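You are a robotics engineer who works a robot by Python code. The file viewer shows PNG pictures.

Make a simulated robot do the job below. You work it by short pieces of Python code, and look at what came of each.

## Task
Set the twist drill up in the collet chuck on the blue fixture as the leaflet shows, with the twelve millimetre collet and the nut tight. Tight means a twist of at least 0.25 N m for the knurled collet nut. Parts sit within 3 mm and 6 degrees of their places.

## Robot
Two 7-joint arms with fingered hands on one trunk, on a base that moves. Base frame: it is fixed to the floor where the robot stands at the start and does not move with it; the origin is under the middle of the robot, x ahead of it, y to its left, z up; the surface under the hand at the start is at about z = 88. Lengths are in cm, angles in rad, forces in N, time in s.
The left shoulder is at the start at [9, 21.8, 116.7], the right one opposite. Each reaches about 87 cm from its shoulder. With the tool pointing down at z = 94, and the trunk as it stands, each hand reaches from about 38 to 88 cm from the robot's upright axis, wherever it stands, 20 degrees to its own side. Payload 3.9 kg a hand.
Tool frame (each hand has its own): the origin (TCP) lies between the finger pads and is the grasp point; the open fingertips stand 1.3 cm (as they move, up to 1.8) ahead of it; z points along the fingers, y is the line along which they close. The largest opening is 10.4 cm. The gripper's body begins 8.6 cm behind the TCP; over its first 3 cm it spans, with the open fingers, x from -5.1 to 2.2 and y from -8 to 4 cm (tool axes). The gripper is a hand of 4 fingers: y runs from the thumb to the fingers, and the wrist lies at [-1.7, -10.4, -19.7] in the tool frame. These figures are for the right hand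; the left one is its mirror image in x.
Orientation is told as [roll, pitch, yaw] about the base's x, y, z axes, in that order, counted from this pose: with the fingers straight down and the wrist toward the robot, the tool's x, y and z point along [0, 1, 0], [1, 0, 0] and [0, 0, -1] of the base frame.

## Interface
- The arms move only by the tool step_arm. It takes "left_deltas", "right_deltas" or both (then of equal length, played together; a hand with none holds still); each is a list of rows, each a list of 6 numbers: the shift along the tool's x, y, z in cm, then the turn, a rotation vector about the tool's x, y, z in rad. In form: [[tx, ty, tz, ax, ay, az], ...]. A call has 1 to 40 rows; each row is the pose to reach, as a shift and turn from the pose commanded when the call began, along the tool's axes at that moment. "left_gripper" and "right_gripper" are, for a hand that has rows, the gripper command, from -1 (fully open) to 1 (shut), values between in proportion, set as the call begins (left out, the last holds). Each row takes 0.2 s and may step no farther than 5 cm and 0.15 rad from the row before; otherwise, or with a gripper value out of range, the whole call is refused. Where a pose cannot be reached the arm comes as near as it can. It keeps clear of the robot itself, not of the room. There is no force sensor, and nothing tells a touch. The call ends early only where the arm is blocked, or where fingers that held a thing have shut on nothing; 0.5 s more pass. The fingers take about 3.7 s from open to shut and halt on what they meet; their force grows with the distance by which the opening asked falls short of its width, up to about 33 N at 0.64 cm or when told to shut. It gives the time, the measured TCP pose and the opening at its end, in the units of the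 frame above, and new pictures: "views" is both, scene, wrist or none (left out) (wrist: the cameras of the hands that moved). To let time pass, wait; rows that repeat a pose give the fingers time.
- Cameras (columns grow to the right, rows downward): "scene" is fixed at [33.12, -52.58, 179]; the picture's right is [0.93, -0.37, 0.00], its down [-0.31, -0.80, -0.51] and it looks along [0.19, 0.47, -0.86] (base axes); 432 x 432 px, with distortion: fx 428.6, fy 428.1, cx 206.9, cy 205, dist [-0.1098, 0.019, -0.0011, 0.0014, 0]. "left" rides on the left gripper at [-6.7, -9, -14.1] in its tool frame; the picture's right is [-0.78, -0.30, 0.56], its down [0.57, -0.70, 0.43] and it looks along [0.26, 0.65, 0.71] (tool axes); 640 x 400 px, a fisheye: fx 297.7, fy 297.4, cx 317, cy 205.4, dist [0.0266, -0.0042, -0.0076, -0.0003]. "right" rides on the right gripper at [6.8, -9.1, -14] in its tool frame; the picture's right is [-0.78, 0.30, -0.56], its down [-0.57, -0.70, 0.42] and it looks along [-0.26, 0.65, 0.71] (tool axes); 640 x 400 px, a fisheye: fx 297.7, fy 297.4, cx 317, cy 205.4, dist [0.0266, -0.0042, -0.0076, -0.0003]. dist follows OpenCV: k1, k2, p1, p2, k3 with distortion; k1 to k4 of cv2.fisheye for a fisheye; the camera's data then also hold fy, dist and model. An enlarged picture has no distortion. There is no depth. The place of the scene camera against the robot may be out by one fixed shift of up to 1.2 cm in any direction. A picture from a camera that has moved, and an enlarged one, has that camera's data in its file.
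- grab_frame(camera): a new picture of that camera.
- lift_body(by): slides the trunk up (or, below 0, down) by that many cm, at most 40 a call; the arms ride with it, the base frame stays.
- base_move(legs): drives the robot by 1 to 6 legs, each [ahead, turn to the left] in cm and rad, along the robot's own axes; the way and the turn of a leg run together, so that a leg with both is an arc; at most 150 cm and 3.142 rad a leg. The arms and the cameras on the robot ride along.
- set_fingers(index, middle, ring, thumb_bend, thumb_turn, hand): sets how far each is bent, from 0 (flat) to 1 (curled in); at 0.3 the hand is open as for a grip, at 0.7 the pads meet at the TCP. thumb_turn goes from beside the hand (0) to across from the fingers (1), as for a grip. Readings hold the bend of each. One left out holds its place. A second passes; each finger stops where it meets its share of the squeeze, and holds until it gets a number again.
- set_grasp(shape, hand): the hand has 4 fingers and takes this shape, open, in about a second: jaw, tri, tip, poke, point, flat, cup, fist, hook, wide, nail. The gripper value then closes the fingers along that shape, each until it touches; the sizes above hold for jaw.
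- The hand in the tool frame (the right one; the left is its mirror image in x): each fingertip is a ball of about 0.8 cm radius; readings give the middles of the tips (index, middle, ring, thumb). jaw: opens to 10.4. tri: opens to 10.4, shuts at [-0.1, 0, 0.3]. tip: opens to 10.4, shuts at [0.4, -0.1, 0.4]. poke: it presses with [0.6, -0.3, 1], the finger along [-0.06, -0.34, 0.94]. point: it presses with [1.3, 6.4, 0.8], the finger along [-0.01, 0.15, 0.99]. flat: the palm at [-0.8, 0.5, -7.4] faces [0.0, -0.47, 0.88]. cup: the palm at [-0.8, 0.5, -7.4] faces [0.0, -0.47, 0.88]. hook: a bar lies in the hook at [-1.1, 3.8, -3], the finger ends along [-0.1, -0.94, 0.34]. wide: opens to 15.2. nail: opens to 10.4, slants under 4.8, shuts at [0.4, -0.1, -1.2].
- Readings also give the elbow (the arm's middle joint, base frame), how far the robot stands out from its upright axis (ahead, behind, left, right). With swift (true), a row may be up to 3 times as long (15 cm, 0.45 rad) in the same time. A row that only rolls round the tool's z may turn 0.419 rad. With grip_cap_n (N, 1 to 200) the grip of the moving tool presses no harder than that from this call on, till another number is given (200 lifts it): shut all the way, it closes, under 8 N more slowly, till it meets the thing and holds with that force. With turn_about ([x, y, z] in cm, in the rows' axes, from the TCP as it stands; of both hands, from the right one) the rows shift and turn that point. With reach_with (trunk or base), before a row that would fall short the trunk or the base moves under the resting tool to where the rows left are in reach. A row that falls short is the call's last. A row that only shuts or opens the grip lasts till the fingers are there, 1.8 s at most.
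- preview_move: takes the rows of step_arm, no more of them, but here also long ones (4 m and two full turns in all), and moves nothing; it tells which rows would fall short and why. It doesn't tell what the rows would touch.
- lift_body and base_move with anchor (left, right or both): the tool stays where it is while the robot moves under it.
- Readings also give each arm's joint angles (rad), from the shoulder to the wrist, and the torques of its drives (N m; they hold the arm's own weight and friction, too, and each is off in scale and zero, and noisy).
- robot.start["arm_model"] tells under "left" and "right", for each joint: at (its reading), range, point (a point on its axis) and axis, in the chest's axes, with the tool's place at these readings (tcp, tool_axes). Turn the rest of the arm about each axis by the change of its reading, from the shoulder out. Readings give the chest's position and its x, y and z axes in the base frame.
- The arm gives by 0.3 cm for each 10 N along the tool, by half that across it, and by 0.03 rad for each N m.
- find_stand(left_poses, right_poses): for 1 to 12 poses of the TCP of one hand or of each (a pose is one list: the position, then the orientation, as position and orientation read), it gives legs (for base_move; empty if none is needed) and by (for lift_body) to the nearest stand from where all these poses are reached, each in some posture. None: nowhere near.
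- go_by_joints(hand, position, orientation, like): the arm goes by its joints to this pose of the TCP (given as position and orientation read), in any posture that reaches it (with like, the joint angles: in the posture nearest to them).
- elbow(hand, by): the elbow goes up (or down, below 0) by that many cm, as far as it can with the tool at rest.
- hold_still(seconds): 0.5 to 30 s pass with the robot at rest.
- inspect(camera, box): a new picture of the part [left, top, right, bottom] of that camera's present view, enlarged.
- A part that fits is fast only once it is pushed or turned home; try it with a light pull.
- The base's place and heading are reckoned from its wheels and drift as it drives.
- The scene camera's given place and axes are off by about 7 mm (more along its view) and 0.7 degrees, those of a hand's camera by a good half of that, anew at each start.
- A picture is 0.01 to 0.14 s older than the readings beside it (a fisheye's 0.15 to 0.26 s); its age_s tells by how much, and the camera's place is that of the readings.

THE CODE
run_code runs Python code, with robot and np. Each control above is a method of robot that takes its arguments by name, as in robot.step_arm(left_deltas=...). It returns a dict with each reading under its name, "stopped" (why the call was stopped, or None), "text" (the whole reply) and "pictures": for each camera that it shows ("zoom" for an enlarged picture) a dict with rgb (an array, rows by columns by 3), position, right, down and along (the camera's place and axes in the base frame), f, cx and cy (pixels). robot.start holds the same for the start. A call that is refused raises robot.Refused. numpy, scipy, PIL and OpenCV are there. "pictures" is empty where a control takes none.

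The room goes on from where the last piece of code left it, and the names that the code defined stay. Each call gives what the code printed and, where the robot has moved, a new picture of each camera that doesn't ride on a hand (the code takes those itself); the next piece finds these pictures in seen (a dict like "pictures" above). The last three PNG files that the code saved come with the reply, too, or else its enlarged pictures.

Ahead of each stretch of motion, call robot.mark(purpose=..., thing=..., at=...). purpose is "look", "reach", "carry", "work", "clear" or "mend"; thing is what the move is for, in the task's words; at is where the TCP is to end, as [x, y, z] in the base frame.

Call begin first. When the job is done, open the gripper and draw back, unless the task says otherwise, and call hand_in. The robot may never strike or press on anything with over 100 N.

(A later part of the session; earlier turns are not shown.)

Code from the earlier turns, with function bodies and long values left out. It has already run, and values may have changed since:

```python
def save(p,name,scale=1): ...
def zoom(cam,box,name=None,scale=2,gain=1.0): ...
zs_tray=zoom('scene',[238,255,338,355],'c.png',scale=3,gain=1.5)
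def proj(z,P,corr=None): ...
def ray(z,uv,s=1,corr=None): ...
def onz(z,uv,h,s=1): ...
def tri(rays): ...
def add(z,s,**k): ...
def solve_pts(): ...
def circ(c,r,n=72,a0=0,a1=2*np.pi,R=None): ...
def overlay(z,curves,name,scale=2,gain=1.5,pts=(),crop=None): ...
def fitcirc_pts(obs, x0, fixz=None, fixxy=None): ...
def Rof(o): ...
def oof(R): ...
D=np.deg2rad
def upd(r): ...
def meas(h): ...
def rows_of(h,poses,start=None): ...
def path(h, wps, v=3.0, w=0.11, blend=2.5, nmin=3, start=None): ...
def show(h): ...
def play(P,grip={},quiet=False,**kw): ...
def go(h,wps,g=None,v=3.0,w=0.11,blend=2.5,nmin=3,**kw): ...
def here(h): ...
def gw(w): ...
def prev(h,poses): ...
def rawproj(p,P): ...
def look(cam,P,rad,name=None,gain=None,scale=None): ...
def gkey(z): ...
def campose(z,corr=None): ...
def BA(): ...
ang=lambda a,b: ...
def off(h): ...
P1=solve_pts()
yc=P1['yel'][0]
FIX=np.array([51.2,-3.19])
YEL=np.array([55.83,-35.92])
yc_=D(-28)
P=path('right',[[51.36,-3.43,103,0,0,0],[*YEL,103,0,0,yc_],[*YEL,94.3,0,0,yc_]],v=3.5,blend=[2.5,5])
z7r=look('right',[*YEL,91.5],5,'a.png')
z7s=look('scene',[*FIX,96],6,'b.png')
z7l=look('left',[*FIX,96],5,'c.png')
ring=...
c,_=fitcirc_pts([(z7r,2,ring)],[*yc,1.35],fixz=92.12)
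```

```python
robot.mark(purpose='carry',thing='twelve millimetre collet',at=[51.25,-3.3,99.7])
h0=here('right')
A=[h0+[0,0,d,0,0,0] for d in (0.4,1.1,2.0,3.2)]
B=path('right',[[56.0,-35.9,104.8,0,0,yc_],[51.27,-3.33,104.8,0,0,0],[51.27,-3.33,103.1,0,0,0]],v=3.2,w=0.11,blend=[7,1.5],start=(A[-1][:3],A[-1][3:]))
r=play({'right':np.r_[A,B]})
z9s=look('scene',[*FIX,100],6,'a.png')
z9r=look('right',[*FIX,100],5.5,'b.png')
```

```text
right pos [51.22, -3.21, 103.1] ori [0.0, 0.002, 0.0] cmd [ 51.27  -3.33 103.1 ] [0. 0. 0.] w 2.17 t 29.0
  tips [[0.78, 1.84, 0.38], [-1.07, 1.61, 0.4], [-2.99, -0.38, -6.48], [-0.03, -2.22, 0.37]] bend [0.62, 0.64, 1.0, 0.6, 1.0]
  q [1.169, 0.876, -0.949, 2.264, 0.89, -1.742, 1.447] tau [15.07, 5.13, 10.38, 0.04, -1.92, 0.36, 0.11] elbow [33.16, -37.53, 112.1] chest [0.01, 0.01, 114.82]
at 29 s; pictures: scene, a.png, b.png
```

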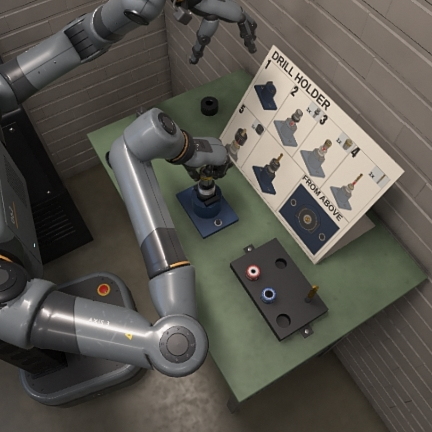

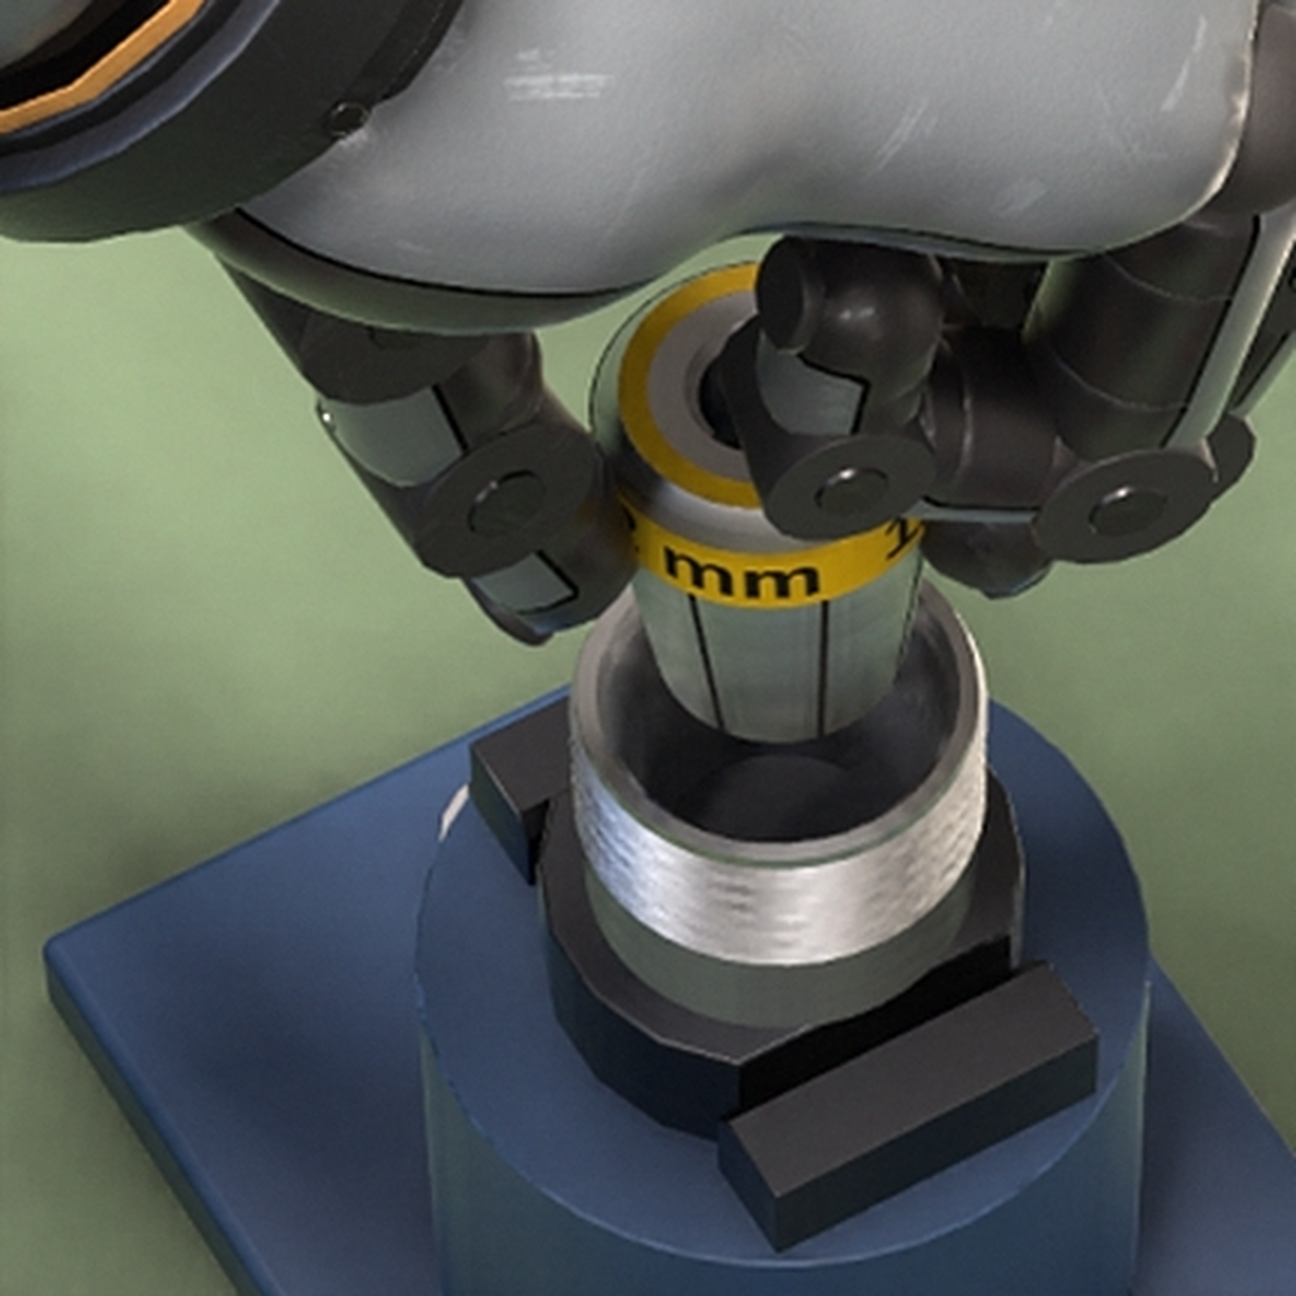

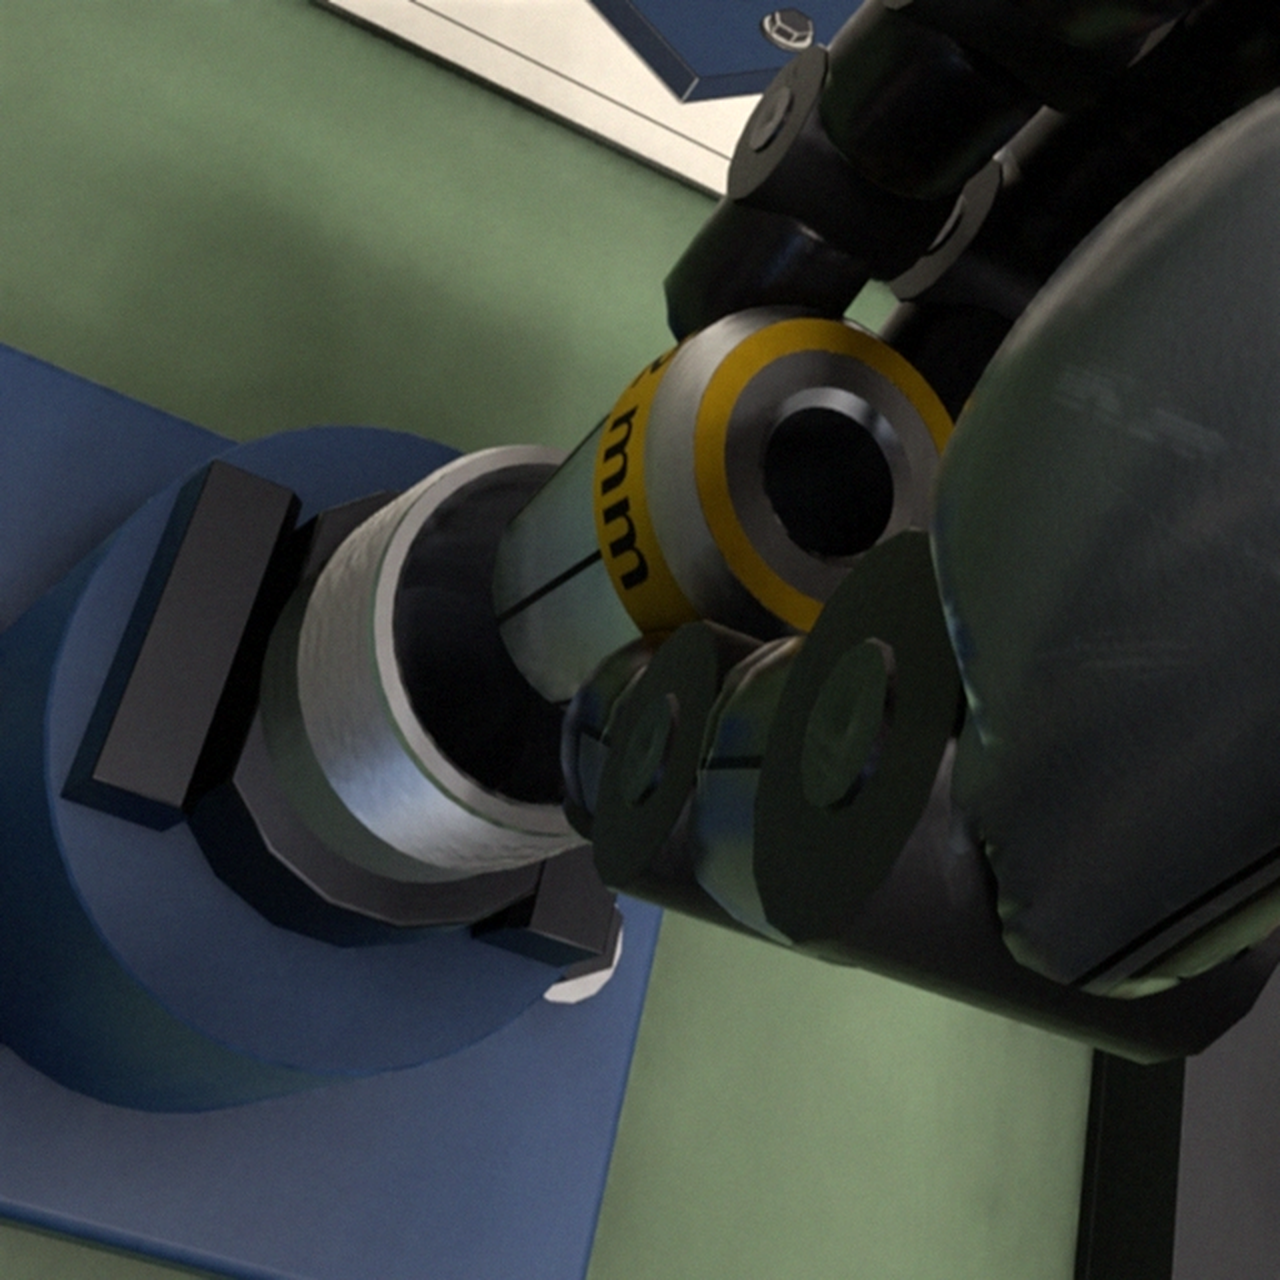

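```python
print('rim',fitcirc_pts([(z9s,3,[(598,690),(780,843),(961,690),(650,798),(908,798)]),(z9r,2,[(393,625),(410,700),(460,772),(540,804),(415,535),(470,478),(540,463)])],[*FIX,98.6,1.7]))
print('collet bottom',fitcirc_pts([(z9s,3,[(670,690),(720,729),(780,743),(822,735),(880,700)]),(z9r,2,[(494,585),(503,635),(530,680),(560,703),(505,535)])],[*FIX,99.3,1.2]))
print('collet top',fitcirc_pts([(z9s,3,[(618,385),(640,450),(690,492),(750,508),(650,307),(740,266)]),(z9r,2,[(694,460),(712,540),(755,600),(805,631),(712,378),(760,330),(820,319),(880,341),(935,397)])],[*FIX,103.3,1.35]))
```

```text
rim (array([51.123, -3.226, 98.566,  1.669]), np.float64(0.04786350760797865))
collet bottom (array([51.186, -3.235, 99.609,  1.164]), np.float64(0.007095548877145211))
collet top (array([ 51.093,  -3.189, 103.682,   1.347]), np.float64(0.01624942772016275))
at 29 s; pictures: none, as the robot has not moved
```

```python
r=play({'right':[[51.31,-3.42,zz,0,0.005,0] for zz in (102.6,101.9,101.2,100.6,100.2,99.95,99.8)]})
z10s=look('scene',[*FIX,99],6,'a.png')
z10r=look('right',[*FIX,99],5,'b.png')
```

```text
right pos [51.44, -3.39, 100.31] ori [0.0, -0.011, 0.0] cmd [51.31 -3.42 99.8 ] [0.    0.005 0.   ] w 2.24 t 30.6
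  tips [[0.78, 1.84, 0.38], [-1.16, 1.63, 0.3], [-2.99, -0.38, -6.48], [-0.03, -2.22, 0.37]] bend [0.62, 0.65, 1.0, 0.6, 1.0]
  q [1.126, 0.888, -1.014, 2.276, 0.806, -1.688, 1.468] tau [9.88, 2.61, 4.95, 0.39, 0.82, 0.42, 0.09] elbow [32.32, -37.99, 111.31] chest [-0.08, 0.01, 114.97]
at 31 s; pictures: scene, a.png, b.png
```

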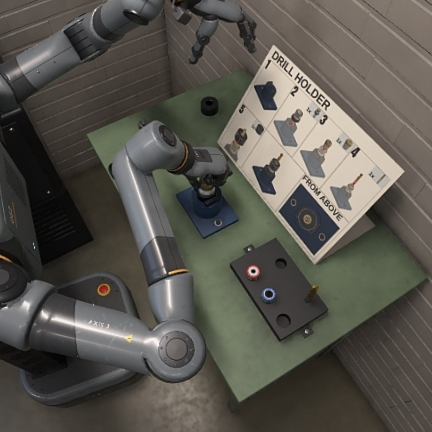

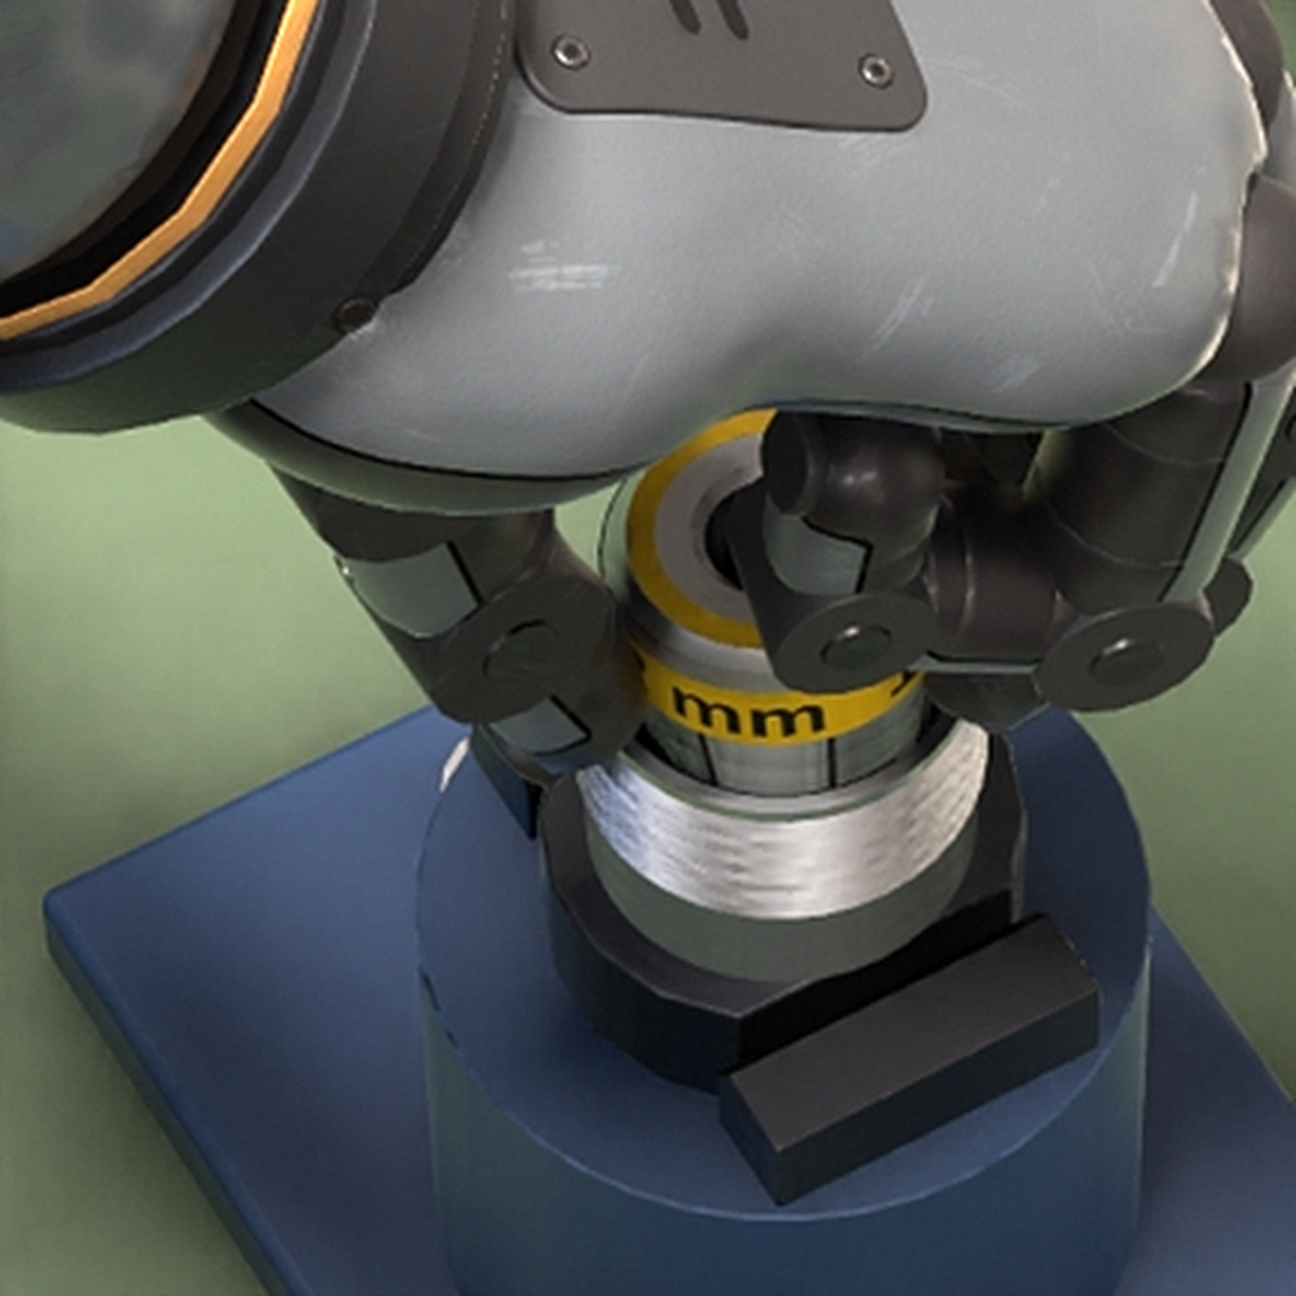

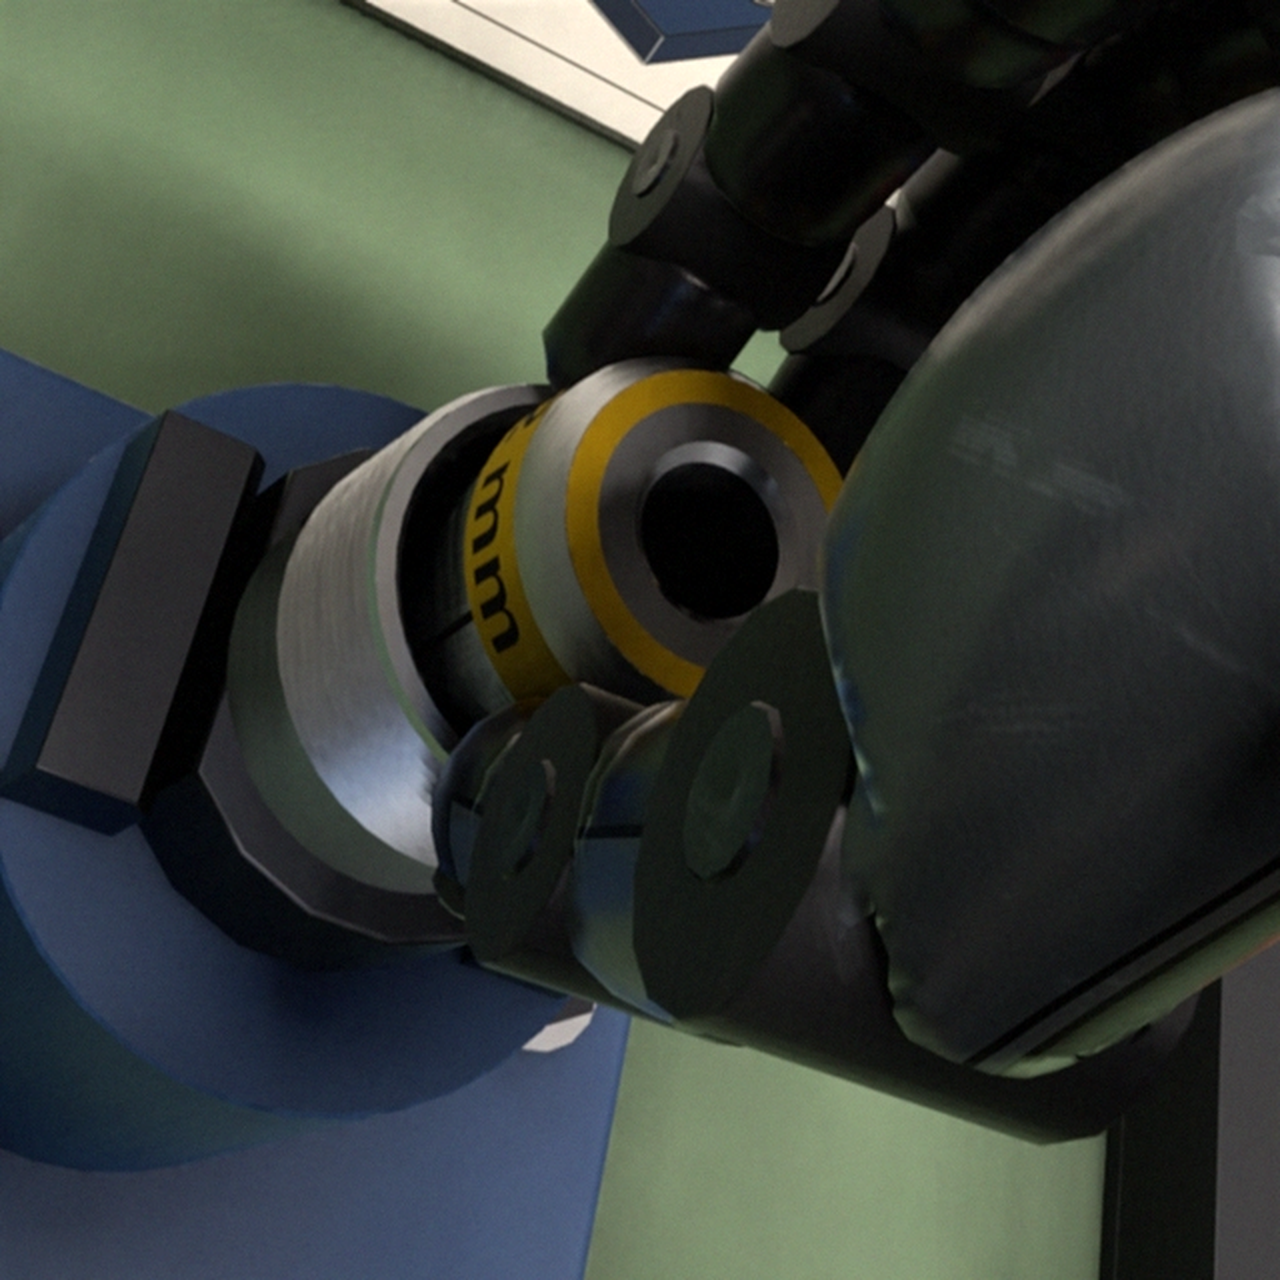

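```python
robot.mark(purpose='clear',thing='twelve millimetre collet',at=[51.3,-3.4,100.4])
r=play({'right':[[51.31,-3.42,100.4,0,0.002,0]]},{'right':gw(4.6)})
z11s=look('scene',[*FIX,99],6,'a.png')
z11r=look('right',[*FIX,99],5,'b.png')
```

```text
right pos [51.23, -3.26, 100.33] ori [0.0, -0.001, 0.0] cmd [ 51.31  -3.42 100.4 ] [0.    0.002 0.   ] w 2.57 t 31.3
  tips [[0.92, 2.07, 0.41], [-1.12, 1.71, 0.29], [-2.99, -0.38, -6.48], [0.07, -2.48, 0.35]] bend [0.6, 0.63, 1.0, 0.6, 1.0]
  q [1.127, 0.887, -1.009, 2.274, 0.82, -1.693, 1.464] tau [14.01, 4.94, 9.48, -0.12, -1.28, 0.27, 0.04] elbow [32.84, -37.83, 111.07] chest [-0.06, 0.01, 115.0]
at 32 s; pictures: scene, a.png, b.png
```

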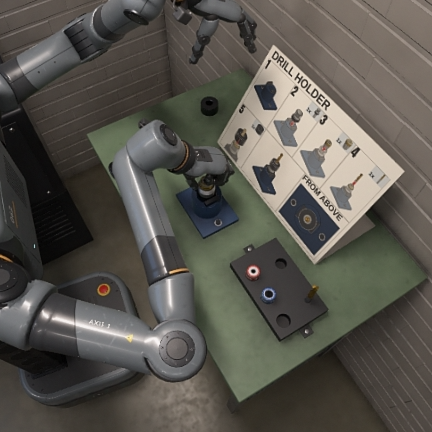

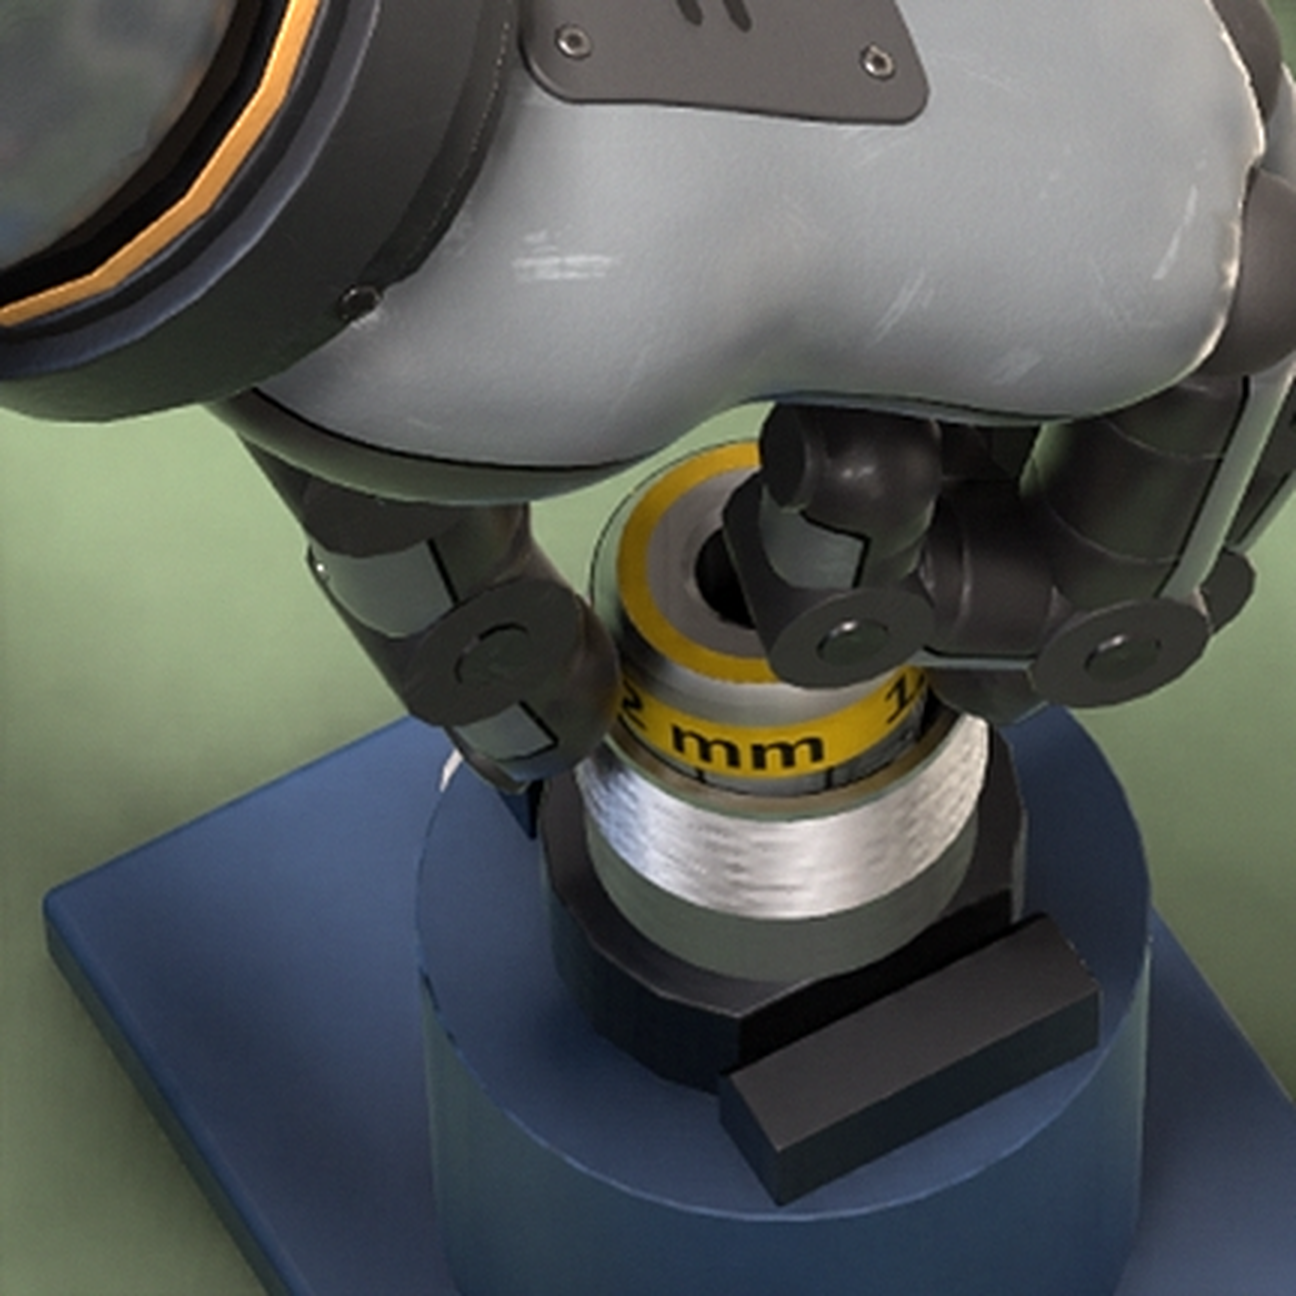

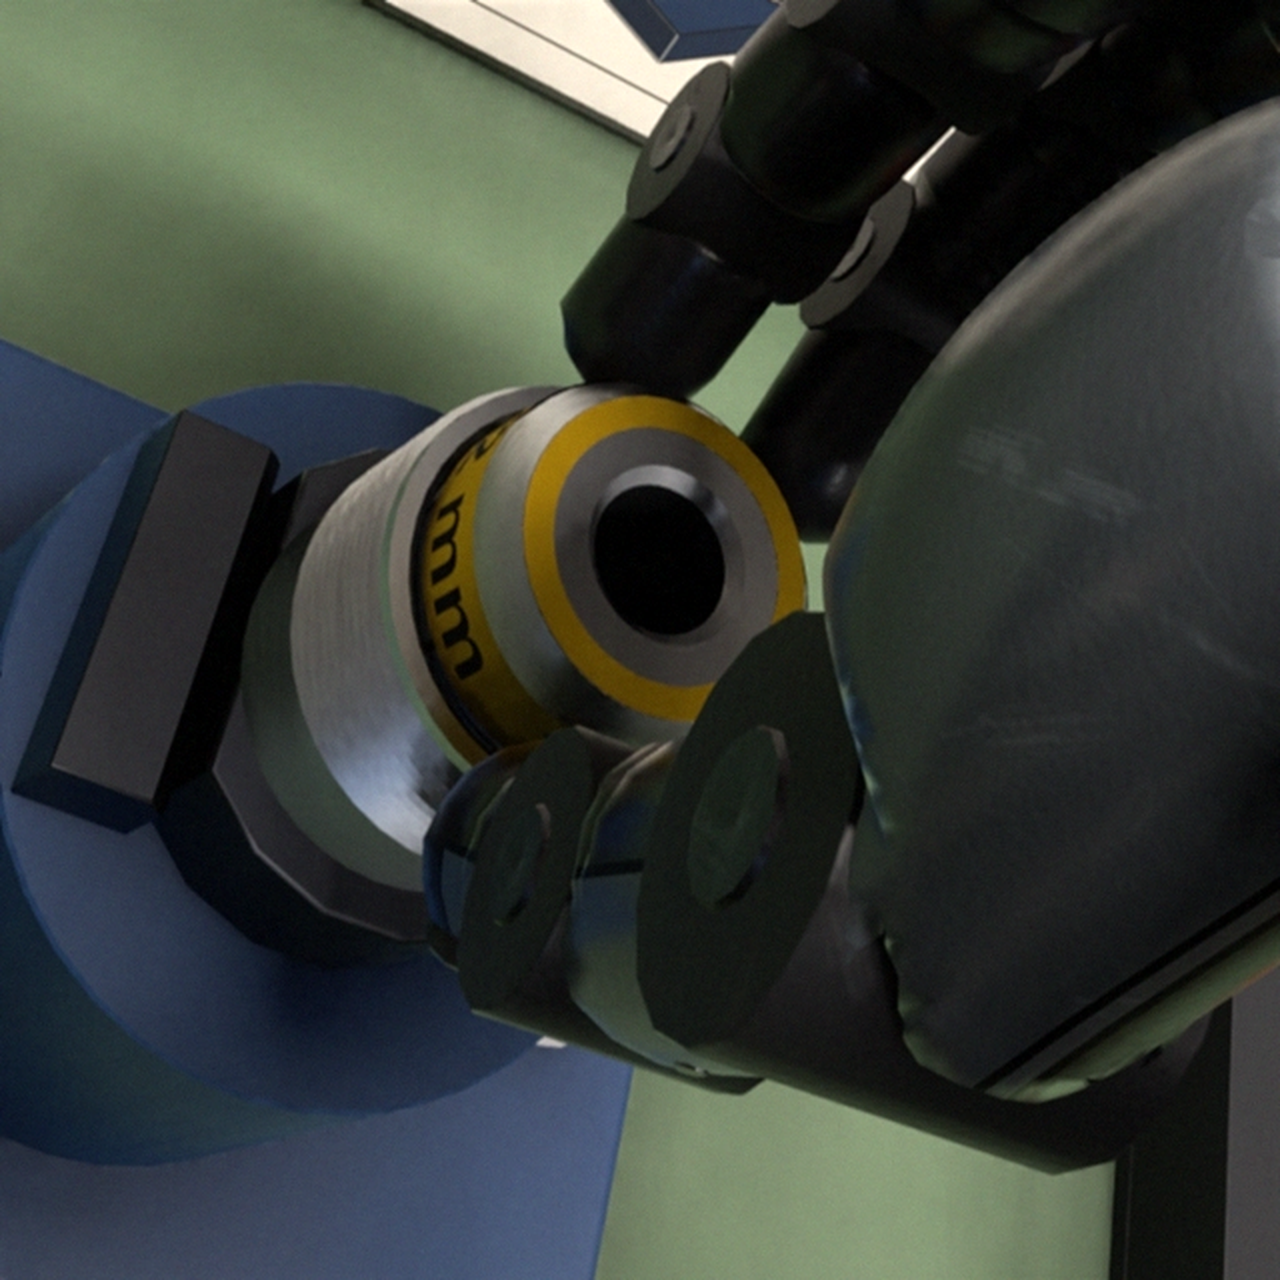

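```python
z11s=look('scene',[*FIX,99],6,'a.png')
z11r=look('right',[*FIX,99],5,'b.png')
r=robot.grab_frame(camera='right'); print(r['text'])
```

```text
taken
at 32 s; pictures: a.png, b.png
```

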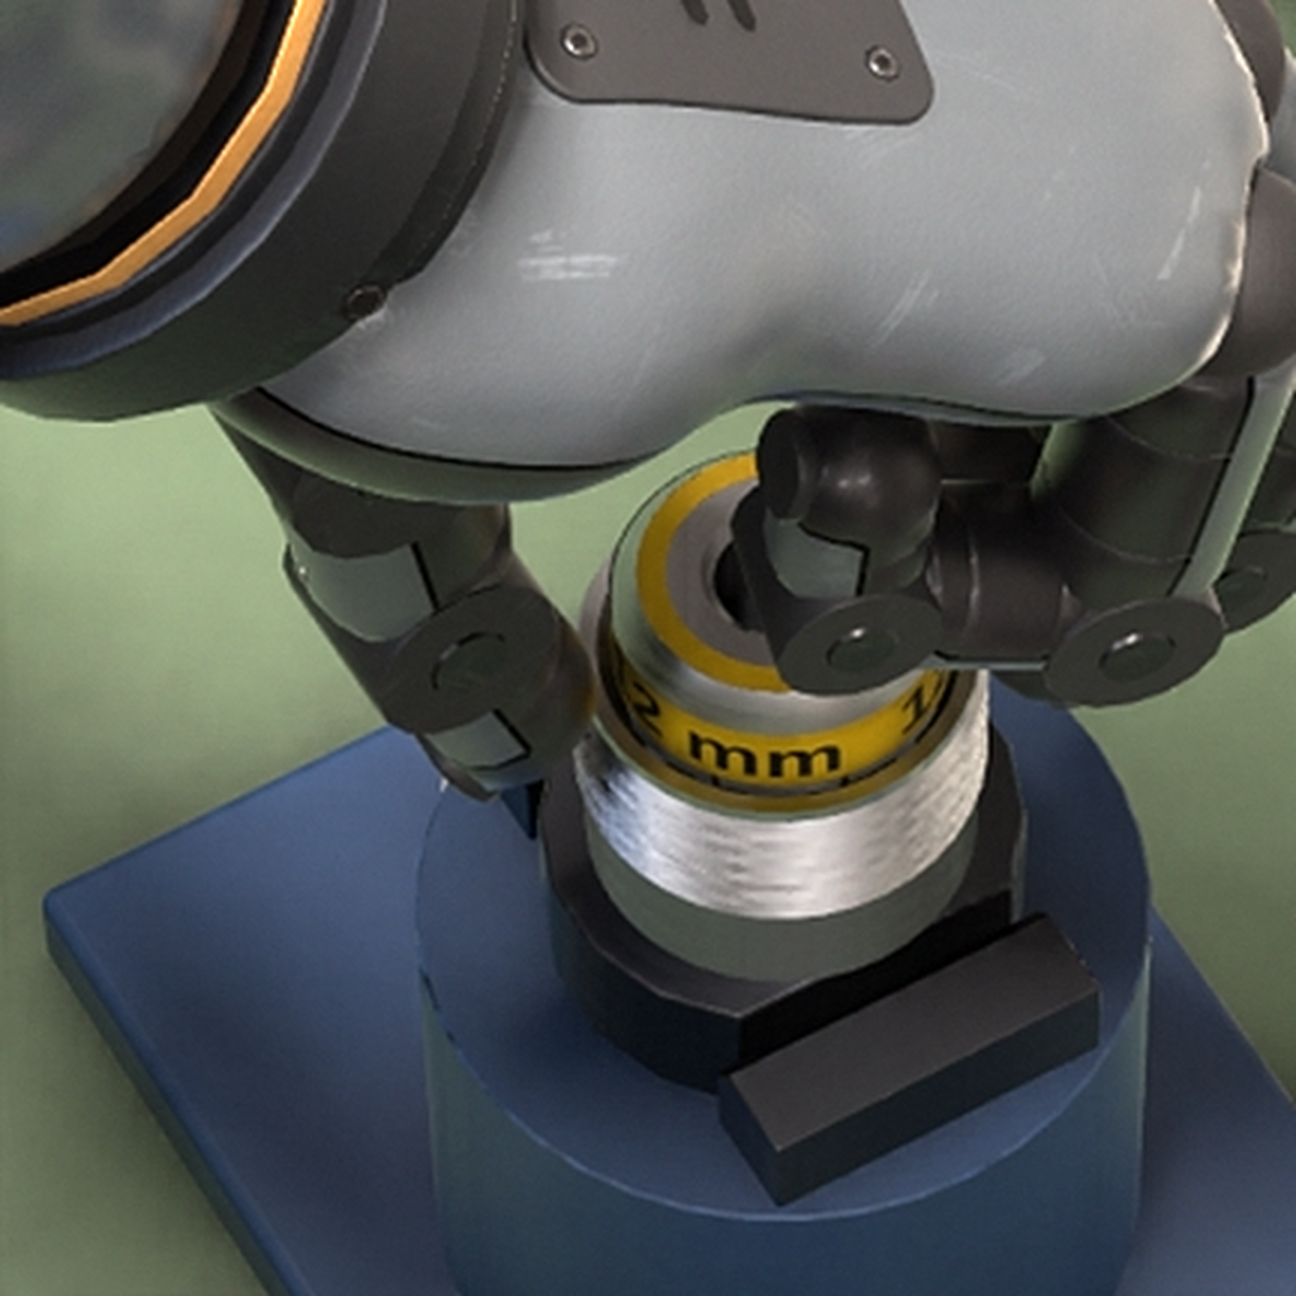

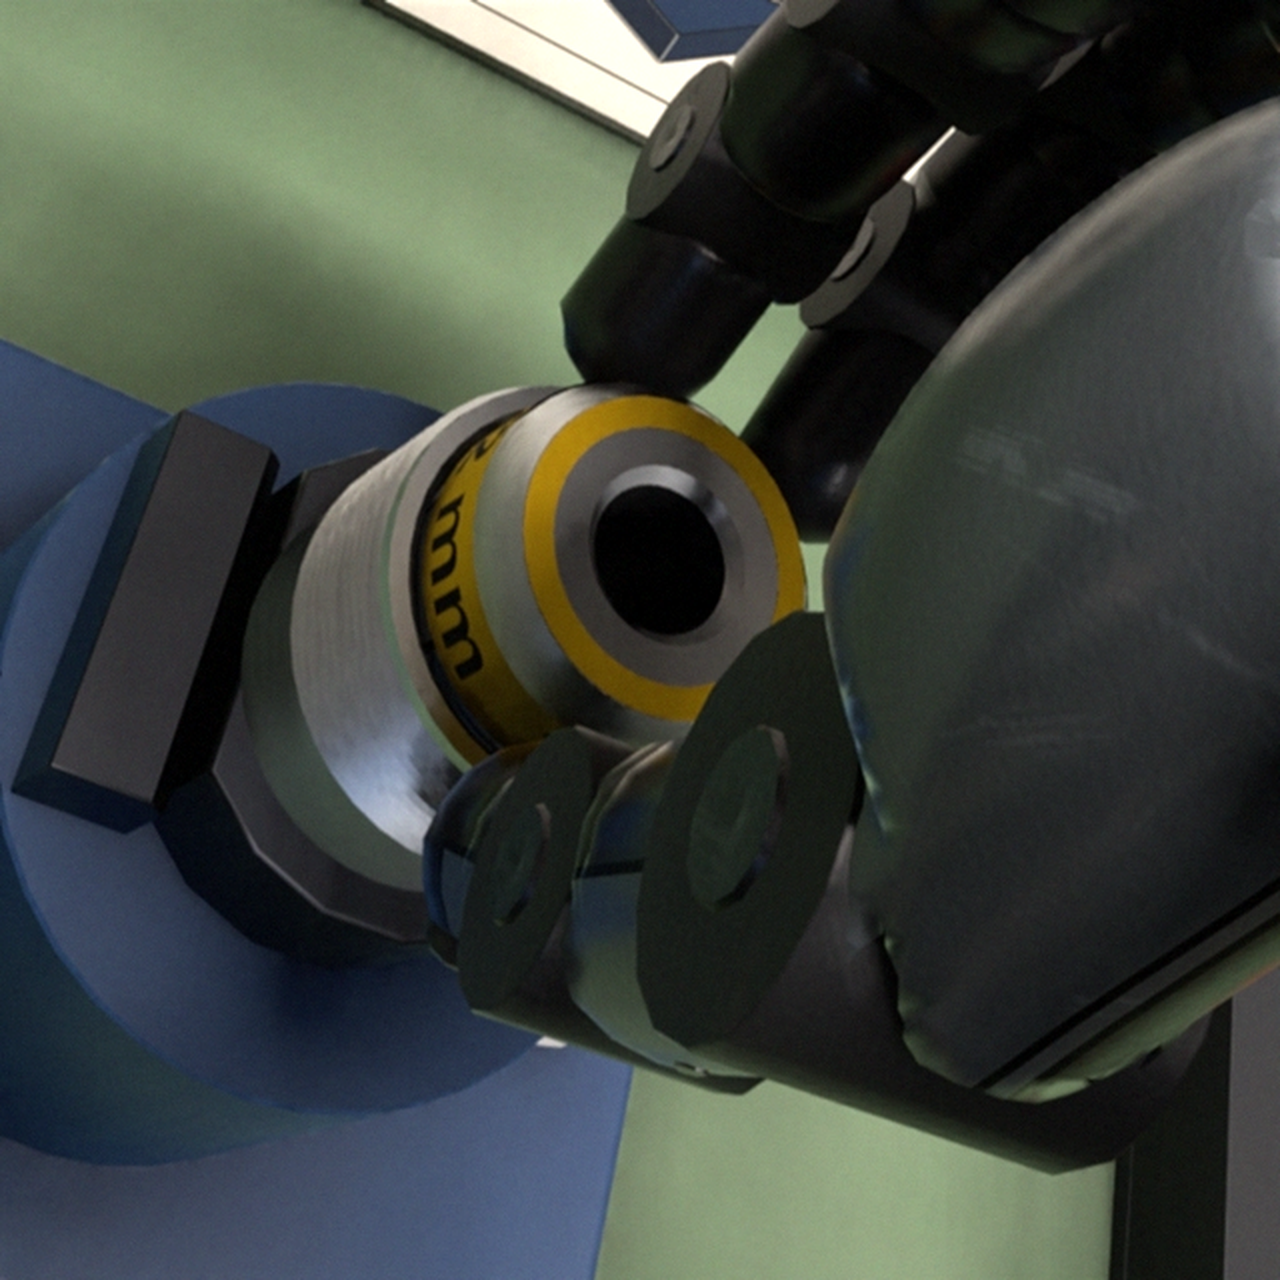

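```python
print('collet top',fitcirc_pts([(z11s,3,[(636,575),(655,635),(700,677),(770,693),(670,495),(740,457)]),(z11r,2,[(523,535),(540,615),(585,680),(660,721),(545,448),(590,407),(640,395),(720,425),(780,495),(804,580)])],[*FIX,100,1.35]))
print('rim',fitcirc_pts([(z11s,3,[(598,650),(780,796),(961,650)]),(z11r,2,[(410,580),(428,670),(485,753),(430,490),(480,435)])],[*FIX,98.6,1.7]))
a=zoom('left',[490,55,535,110],'a.png',gain=1.4)
b=zoom('left',[390,262,450,322],'b.png',gain=1.6)
c=zoom('left',[445,195,505,265],'c.png',gain=1.6)
```

```text
collet top (array([51.249, -3.269, 99.951,  1.367]), np.float64(0.029282837579981624))
rim (array([51.181, -3.269, 98.81 ,  1.713]), np.float64(0.016691546289516933))
at 32 s; pictures: a.png, b.png, c.png
```

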